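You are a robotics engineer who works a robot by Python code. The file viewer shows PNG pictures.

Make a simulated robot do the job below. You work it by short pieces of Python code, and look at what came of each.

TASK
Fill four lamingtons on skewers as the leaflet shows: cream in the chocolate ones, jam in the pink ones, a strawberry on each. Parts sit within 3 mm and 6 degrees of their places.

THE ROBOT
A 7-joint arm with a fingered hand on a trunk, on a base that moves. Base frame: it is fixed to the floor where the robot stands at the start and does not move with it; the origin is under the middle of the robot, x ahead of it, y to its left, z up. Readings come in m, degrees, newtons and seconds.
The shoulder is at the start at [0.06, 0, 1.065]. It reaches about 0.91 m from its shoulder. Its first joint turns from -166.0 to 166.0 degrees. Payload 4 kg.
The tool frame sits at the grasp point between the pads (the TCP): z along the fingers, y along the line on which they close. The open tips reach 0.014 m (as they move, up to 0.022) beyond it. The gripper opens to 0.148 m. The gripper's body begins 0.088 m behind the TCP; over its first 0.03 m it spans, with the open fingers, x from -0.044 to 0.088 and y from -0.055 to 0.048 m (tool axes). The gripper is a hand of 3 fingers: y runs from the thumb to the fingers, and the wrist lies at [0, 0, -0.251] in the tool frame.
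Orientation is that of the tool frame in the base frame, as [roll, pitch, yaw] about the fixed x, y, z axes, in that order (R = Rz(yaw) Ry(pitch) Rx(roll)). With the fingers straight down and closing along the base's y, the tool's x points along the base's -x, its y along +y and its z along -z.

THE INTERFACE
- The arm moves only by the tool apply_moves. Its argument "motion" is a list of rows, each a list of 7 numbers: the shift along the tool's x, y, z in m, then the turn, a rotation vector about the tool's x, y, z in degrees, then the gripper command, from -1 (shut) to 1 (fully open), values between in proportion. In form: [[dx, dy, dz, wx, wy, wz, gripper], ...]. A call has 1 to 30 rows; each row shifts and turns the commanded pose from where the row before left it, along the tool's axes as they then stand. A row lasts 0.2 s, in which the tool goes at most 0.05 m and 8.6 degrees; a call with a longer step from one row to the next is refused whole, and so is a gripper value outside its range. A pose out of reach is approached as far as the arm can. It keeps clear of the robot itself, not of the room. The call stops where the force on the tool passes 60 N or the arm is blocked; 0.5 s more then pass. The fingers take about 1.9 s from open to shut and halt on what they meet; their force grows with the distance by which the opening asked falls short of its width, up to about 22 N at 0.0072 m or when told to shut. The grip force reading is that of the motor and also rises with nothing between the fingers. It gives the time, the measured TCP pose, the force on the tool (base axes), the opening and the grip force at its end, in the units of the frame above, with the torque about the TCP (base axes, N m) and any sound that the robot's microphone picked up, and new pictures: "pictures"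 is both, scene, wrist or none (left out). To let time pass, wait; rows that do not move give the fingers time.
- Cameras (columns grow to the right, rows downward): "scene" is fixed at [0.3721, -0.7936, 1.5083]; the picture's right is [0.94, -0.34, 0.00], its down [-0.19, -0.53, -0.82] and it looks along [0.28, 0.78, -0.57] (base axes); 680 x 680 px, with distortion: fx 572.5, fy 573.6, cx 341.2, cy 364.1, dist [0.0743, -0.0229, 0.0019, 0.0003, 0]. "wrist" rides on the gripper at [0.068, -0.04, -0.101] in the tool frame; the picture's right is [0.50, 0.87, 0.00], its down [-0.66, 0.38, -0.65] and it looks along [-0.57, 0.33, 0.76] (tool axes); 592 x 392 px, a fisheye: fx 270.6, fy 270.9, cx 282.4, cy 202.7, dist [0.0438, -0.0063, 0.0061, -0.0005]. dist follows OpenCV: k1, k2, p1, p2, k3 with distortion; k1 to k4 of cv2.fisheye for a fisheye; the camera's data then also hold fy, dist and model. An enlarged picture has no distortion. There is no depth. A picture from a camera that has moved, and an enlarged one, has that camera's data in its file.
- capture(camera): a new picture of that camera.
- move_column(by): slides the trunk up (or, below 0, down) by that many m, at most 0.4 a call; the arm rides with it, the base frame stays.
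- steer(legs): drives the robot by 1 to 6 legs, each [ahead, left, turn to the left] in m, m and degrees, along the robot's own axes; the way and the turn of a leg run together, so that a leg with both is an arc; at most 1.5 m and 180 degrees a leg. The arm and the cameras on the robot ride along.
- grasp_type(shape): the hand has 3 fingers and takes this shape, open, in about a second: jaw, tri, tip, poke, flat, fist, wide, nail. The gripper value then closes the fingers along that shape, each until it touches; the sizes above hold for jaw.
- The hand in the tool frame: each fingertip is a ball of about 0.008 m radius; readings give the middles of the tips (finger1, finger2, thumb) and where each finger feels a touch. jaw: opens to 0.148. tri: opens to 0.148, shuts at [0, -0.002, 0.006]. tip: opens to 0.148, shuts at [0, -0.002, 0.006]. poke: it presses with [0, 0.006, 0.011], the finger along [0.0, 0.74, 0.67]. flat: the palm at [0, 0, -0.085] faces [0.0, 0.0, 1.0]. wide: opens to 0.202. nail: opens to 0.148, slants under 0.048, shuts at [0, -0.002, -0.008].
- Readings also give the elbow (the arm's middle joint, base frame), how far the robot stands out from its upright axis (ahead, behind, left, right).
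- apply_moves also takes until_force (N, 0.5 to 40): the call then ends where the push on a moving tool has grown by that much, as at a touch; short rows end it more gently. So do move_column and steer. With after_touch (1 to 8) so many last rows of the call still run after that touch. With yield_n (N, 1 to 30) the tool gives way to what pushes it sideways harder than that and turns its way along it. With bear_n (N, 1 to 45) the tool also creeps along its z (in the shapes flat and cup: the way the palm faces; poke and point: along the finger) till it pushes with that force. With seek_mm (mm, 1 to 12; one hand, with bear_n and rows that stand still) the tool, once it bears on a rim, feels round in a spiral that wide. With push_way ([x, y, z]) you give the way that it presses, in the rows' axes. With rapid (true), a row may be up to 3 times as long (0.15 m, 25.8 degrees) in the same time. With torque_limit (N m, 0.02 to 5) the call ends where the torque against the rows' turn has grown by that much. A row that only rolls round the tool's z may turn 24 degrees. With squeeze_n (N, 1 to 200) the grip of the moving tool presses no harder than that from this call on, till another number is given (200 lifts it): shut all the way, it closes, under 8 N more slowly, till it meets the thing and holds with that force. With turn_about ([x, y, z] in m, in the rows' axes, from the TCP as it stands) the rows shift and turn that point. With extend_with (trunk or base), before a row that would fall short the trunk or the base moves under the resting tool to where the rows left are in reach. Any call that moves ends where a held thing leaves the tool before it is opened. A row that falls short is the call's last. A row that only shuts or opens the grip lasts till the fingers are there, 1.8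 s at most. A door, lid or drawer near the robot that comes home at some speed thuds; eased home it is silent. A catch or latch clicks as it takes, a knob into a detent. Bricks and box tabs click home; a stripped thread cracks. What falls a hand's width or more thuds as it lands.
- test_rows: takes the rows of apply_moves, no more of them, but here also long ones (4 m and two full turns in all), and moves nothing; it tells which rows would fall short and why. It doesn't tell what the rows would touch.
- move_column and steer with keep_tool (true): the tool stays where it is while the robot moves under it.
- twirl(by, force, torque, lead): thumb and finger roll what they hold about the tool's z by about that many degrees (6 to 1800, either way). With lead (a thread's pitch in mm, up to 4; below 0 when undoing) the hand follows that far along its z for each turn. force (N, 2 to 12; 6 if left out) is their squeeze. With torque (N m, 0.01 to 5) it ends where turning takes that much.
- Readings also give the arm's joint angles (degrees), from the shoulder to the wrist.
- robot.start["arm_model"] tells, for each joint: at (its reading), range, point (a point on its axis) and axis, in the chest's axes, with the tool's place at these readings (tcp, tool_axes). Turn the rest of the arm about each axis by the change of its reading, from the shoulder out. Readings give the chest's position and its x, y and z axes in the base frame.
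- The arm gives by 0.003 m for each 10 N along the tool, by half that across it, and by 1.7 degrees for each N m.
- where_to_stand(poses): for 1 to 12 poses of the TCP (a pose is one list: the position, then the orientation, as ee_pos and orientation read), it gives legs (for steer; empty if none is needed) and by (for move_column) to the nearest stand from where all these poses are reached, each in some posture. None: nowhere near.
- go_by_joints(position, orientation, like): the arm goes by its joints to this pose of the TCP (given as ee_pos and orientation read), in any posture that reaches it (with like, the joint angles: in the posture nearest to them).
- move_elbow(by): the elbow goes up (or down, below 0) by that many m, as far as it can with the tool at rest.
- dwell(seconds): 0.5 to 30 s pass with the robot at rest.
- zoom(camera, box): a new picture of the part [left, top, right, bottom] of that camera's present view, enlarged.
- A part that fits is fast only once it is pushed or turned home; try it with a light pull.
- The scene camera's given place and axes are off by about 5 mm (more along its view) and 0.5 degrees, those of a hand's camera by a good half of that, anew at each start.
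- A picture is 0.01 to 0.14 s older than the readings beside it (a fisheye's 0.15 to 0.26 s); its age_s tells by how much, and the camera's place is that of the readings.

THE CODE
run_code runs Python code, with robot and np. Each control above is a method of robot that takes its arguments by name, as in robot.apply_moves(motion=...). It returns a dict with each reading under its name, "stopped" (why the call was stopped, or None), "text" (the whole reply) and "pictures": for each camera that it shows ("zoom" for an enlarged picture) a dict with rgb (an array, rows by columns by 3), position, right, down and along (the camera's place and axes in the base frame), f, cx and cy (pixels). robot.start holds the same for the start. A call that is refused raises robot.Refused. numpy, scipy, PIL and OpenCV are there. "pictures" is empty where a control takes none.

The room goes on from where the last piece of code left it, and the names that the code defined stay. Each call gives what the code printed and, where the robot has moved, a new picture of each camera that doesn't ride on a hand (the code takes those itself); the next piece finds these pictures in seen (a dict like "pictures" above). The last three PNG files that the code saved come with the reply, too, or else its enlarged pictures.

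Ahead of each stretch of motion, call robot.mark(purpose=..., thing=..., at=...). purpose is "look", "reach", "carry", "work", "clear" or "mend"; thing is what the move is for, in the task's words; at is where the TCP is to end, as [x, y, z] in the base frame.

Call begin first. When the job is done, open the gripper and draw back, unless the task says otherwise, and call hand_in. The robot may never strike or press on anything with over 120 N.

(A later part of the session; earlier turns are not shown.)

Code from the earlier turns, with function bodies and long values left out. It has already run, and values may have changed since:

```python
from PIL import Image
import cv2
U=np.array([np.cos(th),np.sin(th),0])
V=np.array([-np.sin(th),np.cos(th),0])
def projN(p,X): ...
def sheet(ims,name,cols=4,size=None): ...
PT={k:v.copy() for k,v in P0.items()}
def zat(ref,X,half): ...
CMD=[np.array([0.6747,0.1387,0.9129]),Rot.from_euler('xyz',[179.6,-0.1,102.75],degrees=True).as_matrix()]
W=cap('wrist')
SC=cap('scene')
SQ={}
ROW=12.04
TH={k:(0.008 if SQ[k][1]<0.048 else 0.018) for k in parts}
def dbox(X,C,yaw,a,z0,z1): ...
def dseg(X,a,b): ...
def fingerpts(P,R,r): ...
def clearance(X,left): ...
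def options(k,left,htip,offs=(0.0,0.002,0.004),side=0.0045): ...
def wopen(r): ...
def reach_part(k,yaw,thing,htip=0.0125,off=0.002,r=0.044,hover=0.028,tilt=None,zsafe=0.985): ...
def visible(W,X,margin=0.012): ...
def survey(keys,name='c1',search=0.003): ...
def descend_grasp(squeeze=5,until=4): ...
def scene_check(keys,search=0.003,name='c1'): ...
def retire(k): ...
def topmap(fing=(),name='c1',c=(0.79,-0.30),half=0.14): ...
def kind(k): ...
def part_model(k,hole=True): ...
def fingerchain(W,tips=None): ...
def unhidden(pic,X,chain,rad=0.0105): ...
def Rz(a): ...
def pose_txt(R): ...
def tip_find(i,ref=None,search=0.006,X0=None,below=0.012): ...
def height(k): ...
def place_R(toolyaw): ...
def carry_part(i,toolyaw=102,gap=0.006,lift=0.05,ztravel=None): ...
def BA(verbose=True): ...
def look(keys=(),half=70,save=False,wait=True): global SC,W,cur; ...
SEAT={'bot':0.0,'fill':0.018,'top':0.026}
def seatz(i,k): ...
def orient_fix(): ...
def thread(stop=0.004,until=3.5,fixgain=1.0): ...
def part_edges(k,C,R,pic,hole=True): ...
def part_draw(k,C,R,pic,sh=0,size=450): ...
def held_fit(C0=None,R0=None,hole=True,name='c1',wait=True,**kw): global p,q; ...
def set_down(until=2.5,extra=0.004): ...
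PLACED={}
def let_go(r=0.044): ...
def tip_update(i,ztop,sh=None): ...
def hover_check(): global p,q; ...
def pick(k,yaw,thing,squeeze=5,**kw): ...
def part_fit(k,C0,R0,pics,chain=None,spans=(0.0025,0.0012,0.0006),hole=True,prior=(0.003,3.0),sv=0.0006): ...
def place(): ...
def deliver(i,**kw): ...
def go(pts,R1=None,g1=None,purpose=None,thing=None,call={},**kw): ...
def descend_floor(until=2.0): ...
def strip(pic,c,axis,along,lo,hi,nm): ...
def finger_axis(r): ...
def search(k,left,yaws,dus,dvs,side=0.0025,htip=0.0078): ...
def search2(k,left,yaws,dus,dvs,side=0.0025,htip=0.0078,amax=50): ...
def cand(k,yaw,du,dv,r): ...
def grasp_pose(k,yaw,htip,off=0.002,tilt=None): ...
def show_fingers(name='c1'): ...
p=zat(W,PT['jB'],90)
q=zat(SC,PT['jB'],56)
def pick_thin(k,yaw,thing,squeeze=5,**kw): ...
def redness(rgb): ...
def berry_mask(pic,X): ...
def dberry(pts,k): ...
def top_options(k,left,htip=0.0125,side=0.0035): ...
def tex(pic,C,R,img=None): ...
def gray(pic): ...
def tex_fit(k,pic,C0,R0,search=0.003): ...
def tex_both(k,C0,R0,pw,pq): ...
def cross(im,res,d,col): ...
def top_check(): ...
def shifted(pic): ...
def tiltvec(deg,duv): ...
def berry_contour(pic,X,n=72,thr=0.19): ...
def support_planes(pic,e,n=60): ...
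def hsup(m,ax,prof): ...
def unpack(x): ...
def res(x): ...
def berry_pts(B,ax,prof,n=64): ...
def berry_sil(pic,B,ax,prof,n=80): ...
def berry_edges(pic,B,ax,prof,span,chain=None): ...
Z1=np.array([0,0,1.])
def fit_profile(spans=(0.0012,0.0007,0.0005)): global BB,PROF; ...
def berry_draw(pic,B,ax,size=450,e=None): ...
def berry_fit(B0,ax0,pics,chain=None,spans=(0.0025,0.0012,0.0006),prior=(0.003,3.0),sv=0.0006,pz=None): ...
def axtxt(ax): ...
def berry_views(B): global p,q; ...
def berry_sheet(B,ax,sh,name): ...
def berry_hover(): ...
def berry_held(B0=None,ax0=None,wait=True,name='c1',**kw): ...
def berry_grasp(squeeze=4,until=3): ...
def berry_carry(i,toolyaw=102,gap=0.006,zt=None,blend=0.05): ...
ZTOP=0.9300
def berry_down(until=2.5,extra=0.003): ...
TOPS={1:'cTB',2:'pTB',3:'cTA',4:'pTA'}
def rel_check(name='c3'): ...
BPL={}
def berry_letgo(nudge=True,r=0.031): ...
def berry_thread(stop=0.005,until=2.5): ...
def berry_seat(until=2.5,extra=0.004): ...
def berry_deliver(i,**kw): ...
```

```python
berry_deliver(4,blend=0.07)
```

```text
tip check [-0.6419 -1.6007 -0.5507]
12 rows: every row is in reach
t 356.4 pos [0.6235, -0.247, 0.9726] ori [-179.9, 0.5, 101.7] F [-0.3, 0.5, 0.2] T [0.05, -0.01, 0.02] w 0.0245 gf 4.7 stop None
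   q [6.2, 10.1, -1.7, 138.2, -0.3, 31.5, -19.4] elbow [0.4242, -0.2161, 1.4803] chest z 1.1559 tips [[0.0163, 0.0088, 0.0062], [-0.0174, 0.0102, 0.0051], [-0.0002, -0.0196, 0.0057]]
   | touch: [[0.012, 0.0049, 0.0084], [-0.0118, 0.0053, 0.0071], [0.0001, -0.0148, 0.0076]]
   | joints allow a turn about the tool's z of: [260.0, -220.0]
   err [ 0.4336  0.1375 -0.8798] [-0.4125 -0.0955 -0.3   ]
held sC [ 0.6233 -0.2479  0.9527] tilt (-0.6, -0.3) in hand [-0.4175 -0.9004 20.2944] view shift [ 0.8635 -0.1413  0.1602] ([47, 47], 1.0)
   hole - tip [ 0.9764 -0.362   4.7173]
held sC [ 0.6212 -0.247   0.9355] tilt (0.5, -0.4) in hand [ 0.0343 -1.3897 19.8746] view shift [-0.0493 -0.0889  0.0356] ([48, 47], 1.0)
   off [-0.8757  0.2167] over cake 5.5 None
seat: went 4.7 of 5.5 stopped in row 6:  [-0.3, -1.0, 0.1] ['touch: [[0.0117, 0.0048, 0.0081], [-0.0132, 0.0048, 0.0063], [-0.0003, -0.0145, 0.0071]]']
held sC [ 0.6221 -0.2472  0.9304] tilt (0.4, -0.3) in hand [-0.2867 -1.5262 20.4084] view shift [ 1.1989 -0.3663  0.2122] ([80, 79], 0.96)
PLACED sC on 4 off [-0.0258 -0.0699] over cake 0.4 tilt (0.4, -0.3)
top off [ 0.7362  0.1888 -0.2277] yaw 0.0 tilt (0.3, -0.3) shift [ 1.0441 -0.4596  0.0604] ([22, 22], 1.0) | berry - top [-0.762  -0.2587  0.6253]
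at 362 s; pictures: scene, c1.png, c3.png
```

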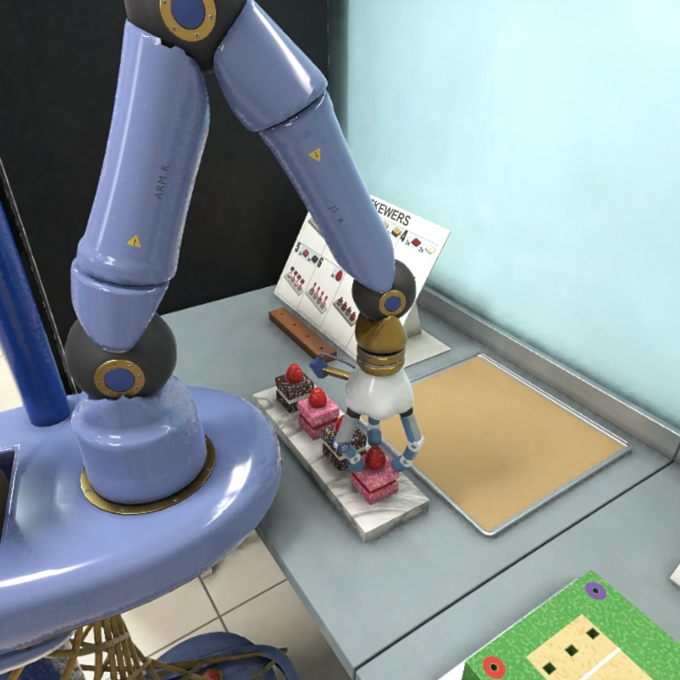

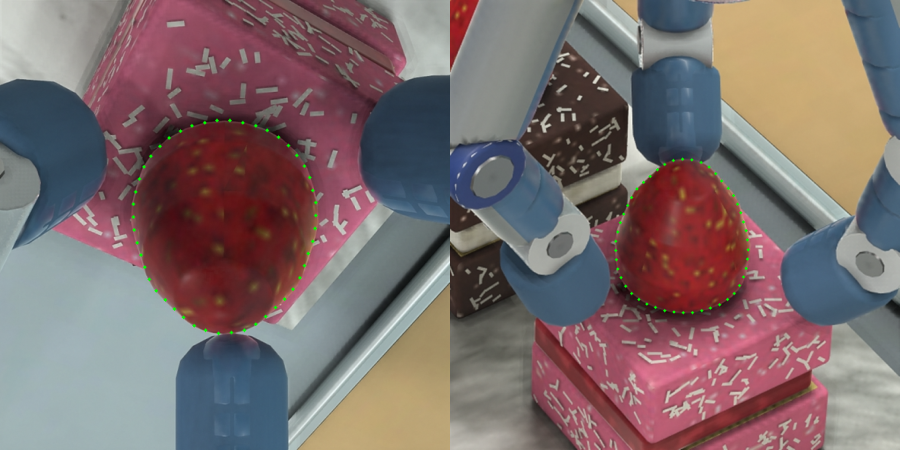

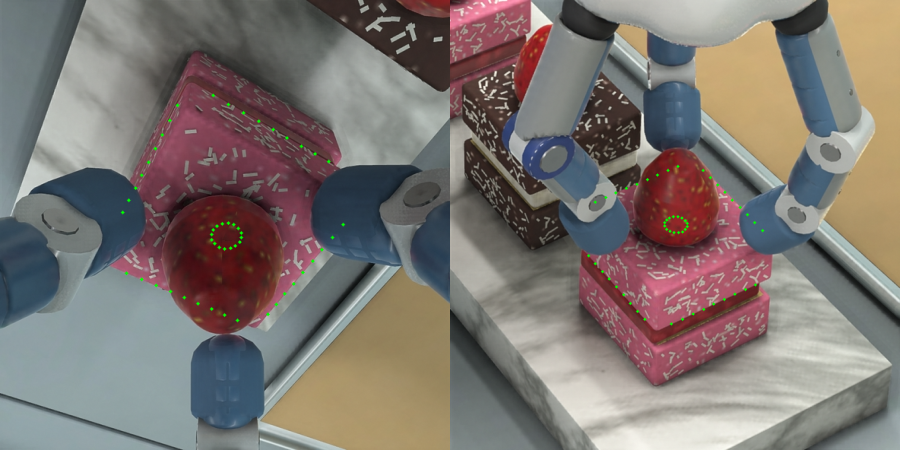

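```python
a=CMD[0]+[0,0,0.075];b=CMD[0]+0.06*U+0.02*V+[0,0,0.16]
go([a,b],None,1.0,'clear','strawberry',blend=0.04,grip=(0.04,0.0))
look();Image.fromarray(W['rgb']).save('w.png')
ims=[]
for i in range(1,5):
    H=PT['H%d'%i];k,B,ax=BPL[i];qq=zat(SC,H+[0,0,0.04],44);C0=np.array([H[0],H[1],ZTOP])
    B2,ax2,_,info=berry_fit(np.array([H[0],H[1],ZTOP+0.0004]),Z1,[qq],None,spans=(0.002,0.001,0.0006),prior=(0.003,3.0),pz=0.0002)
    ch=np.array([B2+[0.005*np.cos(a),0.005*np.sin(a),zz] for a in np.arange(6)*1.047 for zz in (0.007,0.015)]+[B2+[0,0,0.024]])
    C,R,_,inf2=part_fit(TOPS[i],C0,Rz(ROW),[qq],ch,hole=False,prior=(0.002,1.0),spans=(0.002,0.001,0.0006))
    print(i,'berry',((B2-C0)*1e3).round(1),axtxt(ax2),info,'| top',((C-C0)*1e3).round(1),pose_txt(R),inf2);ims.append(qq['rgb'])
sheet(ims,'c2',cols=2,size=560)
za=robot.zoom(camera='scene',box=[245,350,435,540])['pictures']['zoom'];Image.fromarray(za['rgb']).save('z.png')
```

```text
11 rows: every row is in reach
t 364.8 pos [0.6763, -0.2144, 1.11] ori [-179.9, 0.5, 101.9] F [0.6, 0.1, -0.3] T [-0.02, -0.02, 0.02] w 0.1158 gf 0.0 stop None
   q [2.4, 1.8, 1.4, 117.9, -0.6, 60.3, -12.5] elbow [0.381, -0.2045, 1.4885] chest z 1.1559 tips [[0.0609, 0.035, 0.006], [-0.0616, 0.0345, 0.0054], [0.0, -0.0702, 0.0064]]
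   | joints allow a turn about the tool's z of: [180.0, -160.0]
   err [-0.8281 -0.3792 -0.8   ] [-0.4123 -0.0962 -0.1   ]
1 berry [ 0.  -0.6  0.4] tilt (-0.4, 0.3) ([80], 0.96) | top [-0.4 -0.2  0.6] yaw 0.1 tilt (-0.1, -0.3) ([28], 1.0)
2 berry [-0.2  0.4  0.4] tilt (-0.6, 0.4) ([80], 0.99) | top [ 0.2 -0.   0.6] yaw 0.1 tilt (0.0, -0.1) ([28], 1.0)
3 berry [ 0.4 -0.5  0.4] tilt (-0.3, 0.3) ([80], 0.95) | top [-0.9 -0.6  0.6] yaw -0.0 tilt (-0.1, -0.3) ([28], 1.0)
4 berry [ 0.1 -0.4  0.4] tilt (0.3, 0.4) ([80], 0.99) | top [ 0.4 -0.6  0.8] yaw -0.2 tilt (0.0, -0.2) ([28], 1.0)
at 366 s; pictures: scene, w.png, c2.png, z.png
```

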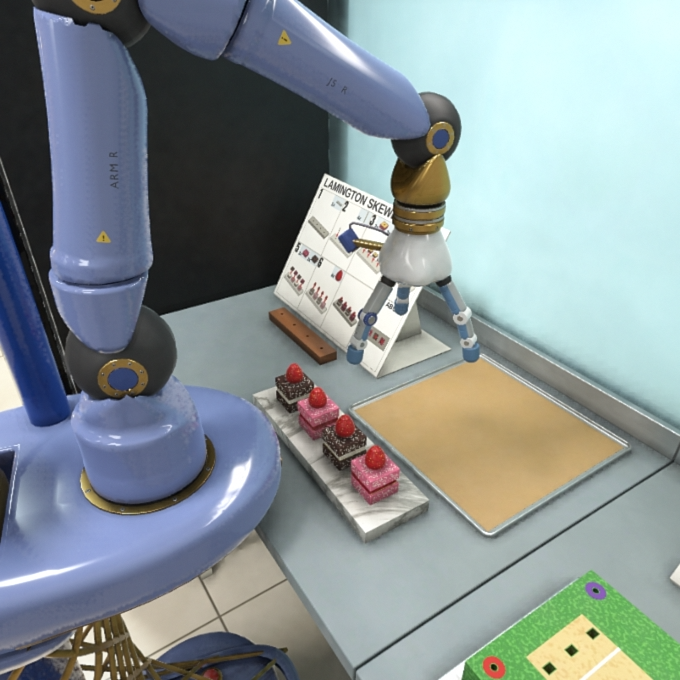

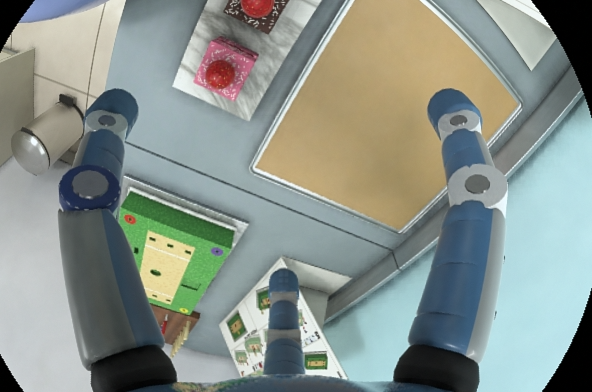

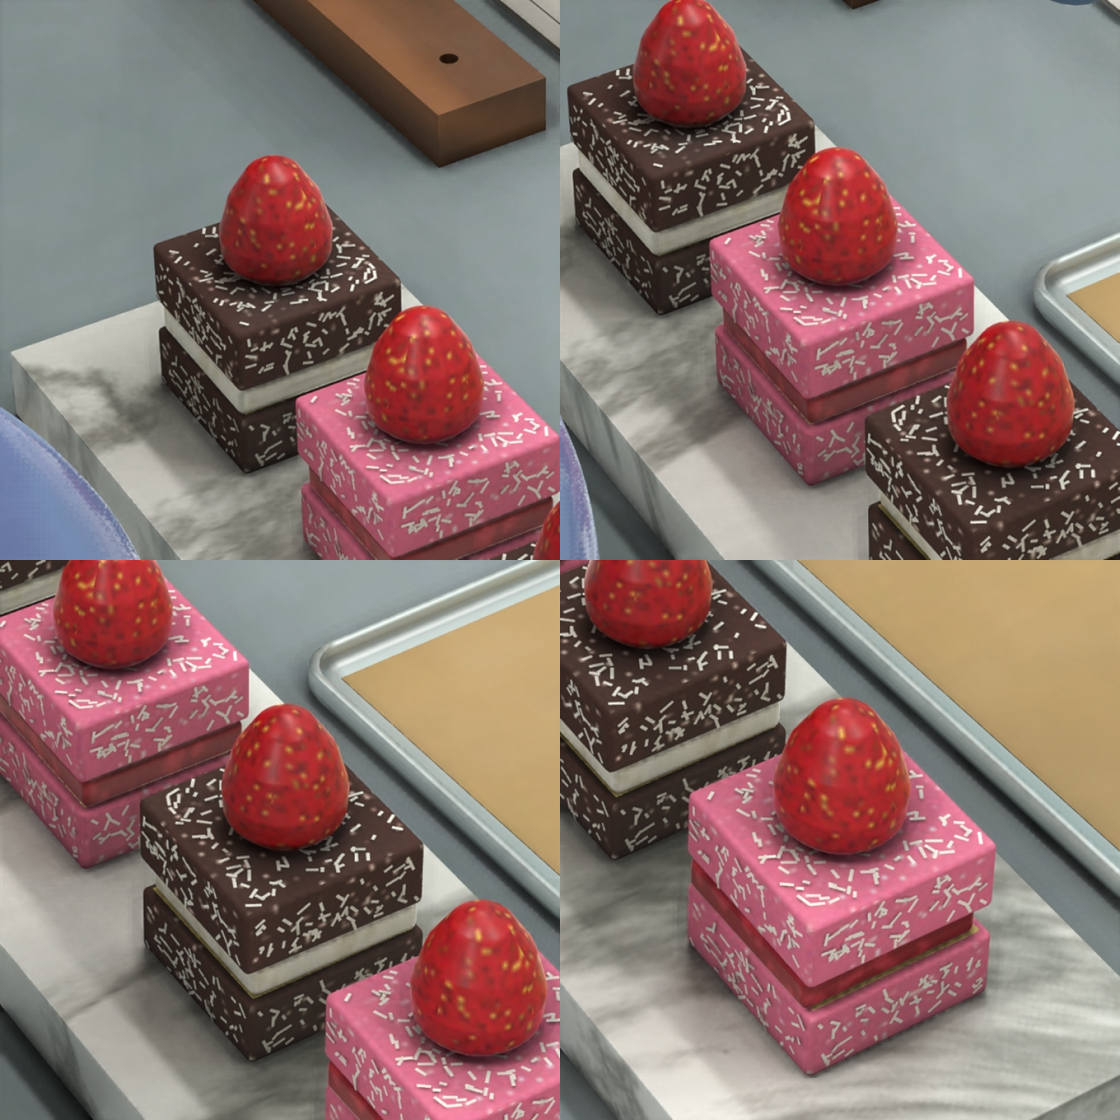

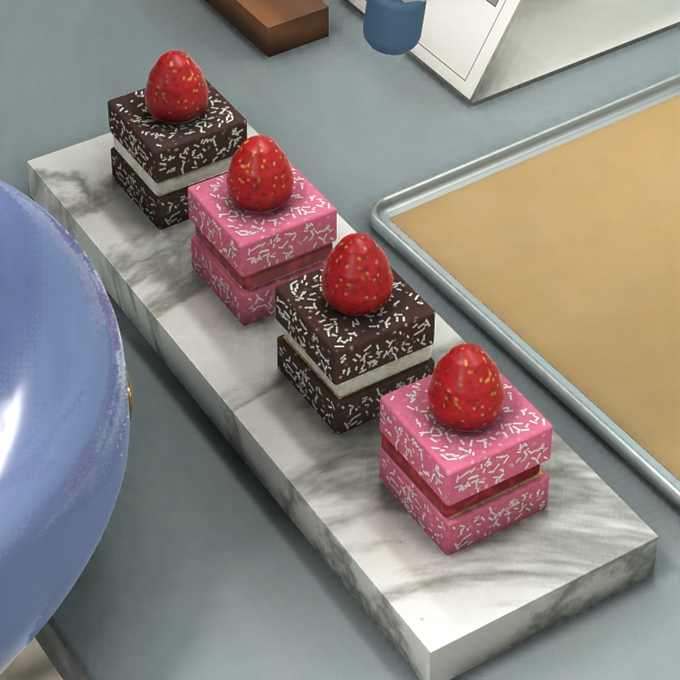

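```python
print(SQ, SEAT, TH)
ims=[];a=np.radians(ROW);ex=np.array([np.cos(a),np.sin(a),0]);ey=np.array([-np.sin(a),np.cos(a),0])
for i in range(1,5):
    H=PT['H%d'%i];qq=zat(SC,H+[0,0,0.022],30);im=qq['rgb'].copy()
    kf=[k for k,v in PLACED.items() if v[0]==i and kind(k) not in('top','bot')][0];kb=[k for k,v in PLACED.items() if v[0]==i and kind(k)=='bot'][0]
    print(i,kf,((PLACED[kf][1]-H)*1e3).round(1),pose_txt(PLACED[kf][2]),kb,((PLACED[kb][1]-H)*1e3).round(1))
    for side,z_,col in ((SQ[kf][1],seatz(i,kf),(0,255,0)),(SQ[kb][1],seatz(i,kb),(0,255,255))):
        c=np.array([H[0],H[1],z_]);h=side/2
        for A,B in ((c-h*ex+h*ey,c-h*ex-h*ey),(c-h*ex-h*ey,c+h*ex-h*ey)):
            for u in projN(qq,np.linspace(A,B,9)):cv2.circle(im,(int(round(u[0])),int(round(u[1]))),2,col,-1)
    ims.append(im)
sheet(ims,'c2',cols=2,size=600)
```

```text
{'pTA': [np.float64(0.9292155456839737), 0.05], 'cBA': [np.float64(61.70781736635786), 0.05], 'crA': [np.float64(18.17275660926225), 0.047], 'crB': [np.float64(19.10559884675604), 0.047], 'jA': [np.float64(5.36695876239537), 0.047], 'cBB': [np.float64(85.57484986350492), 0.05], 'pBB': [np.float64(75.60325872564982), 0.05], 'pTB': [np.float64(61.34773152480233), 0.05], 'jB': [np.float64(83.01442906815235), 0.047], 'cTA': [np.float64(13.725628658802407), 0.05], 'pBA': [np.float64(64.21868075343082), 0.05], 'cTB': [np.float64(49.720891773542434), 0.05]} {'bot': 0.0, 'fill': 0.02, 'top': 0.0283} {'pTA': 0.0183, 'cBA': 0.018, 'crA': 0.008, 'crB': 0.008, 'jA': 0.008, 'cBB': 0.018, 'pBB': 0.018, 'pTB': 0.0183, 'jB': 0.008, 'cTA': 0.0183, 'pBA': 0.018, 'cTB': 0.0183}
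1 crA [-0.4 -0.2 28. ] yaw -0.4 tilt (0.1, -0.2) cBB [ 0.3 -0.8 19.3]
2 jB [ 0.7 -1.4 28.3] yaw -0.2 tilt (0.4, -0.4) pBB [ 0.8 -0.1 18.6]
3 crB [ 0.2 -0.5 28.2] yaw -0.1 tilt (-0.2, 0.0) cBA [-0.1 -0.5 19.3]
4 jA [ 0.   1.  26.9] yaw 0.5 tilt (0.8, -0.3) pBA [ 1.2 -0.  19.5]
at 366 s; pictures: c2.png
```

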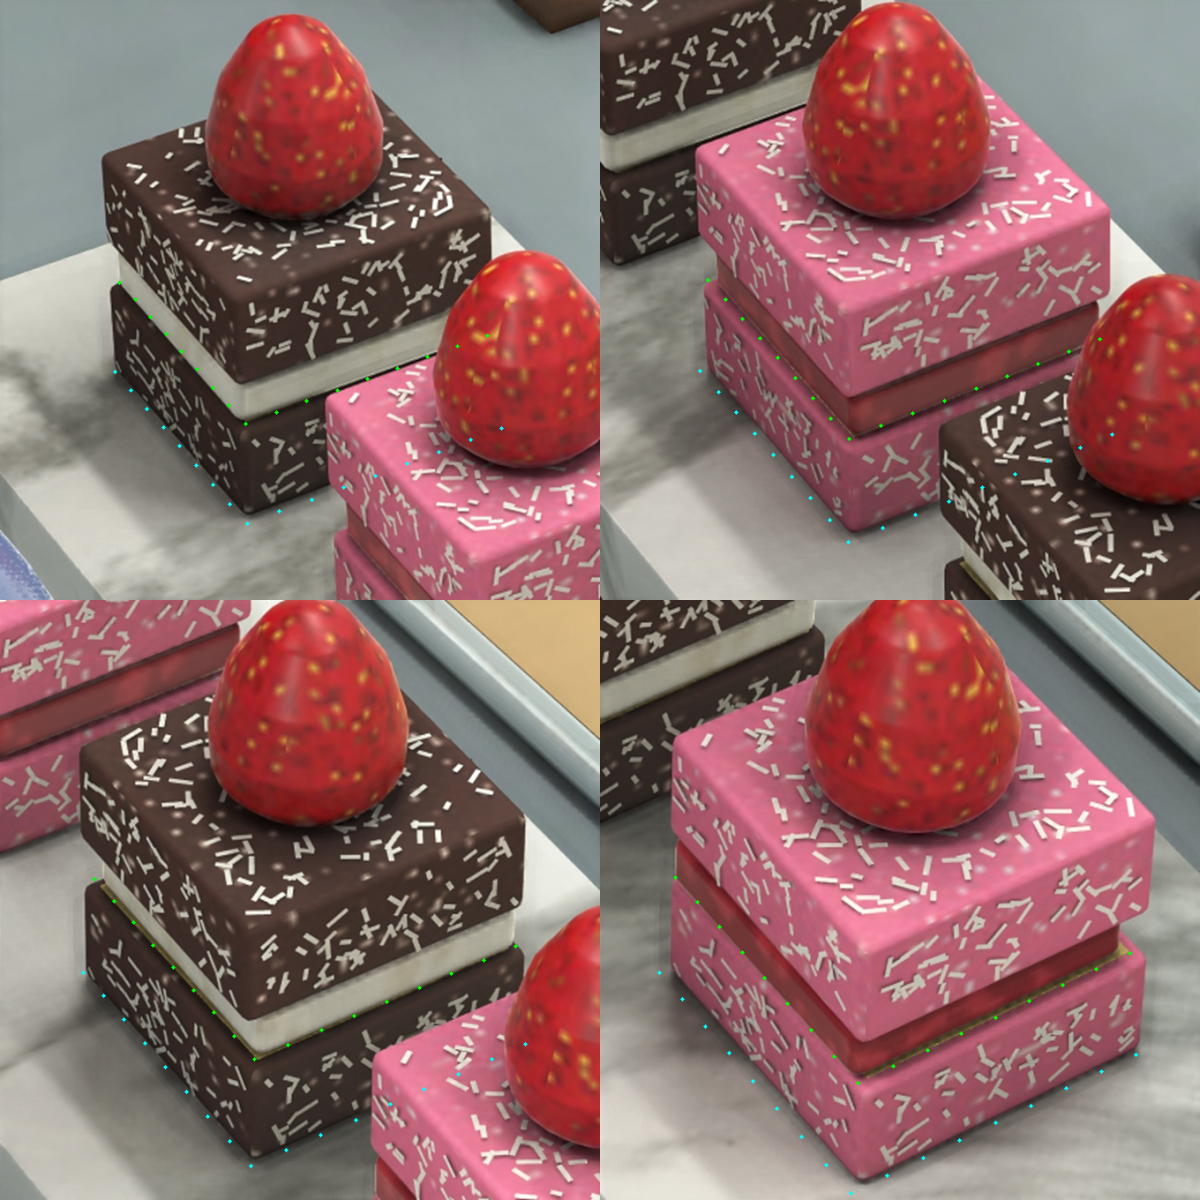

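Request:
hand_in()

```text
Handed in.
```

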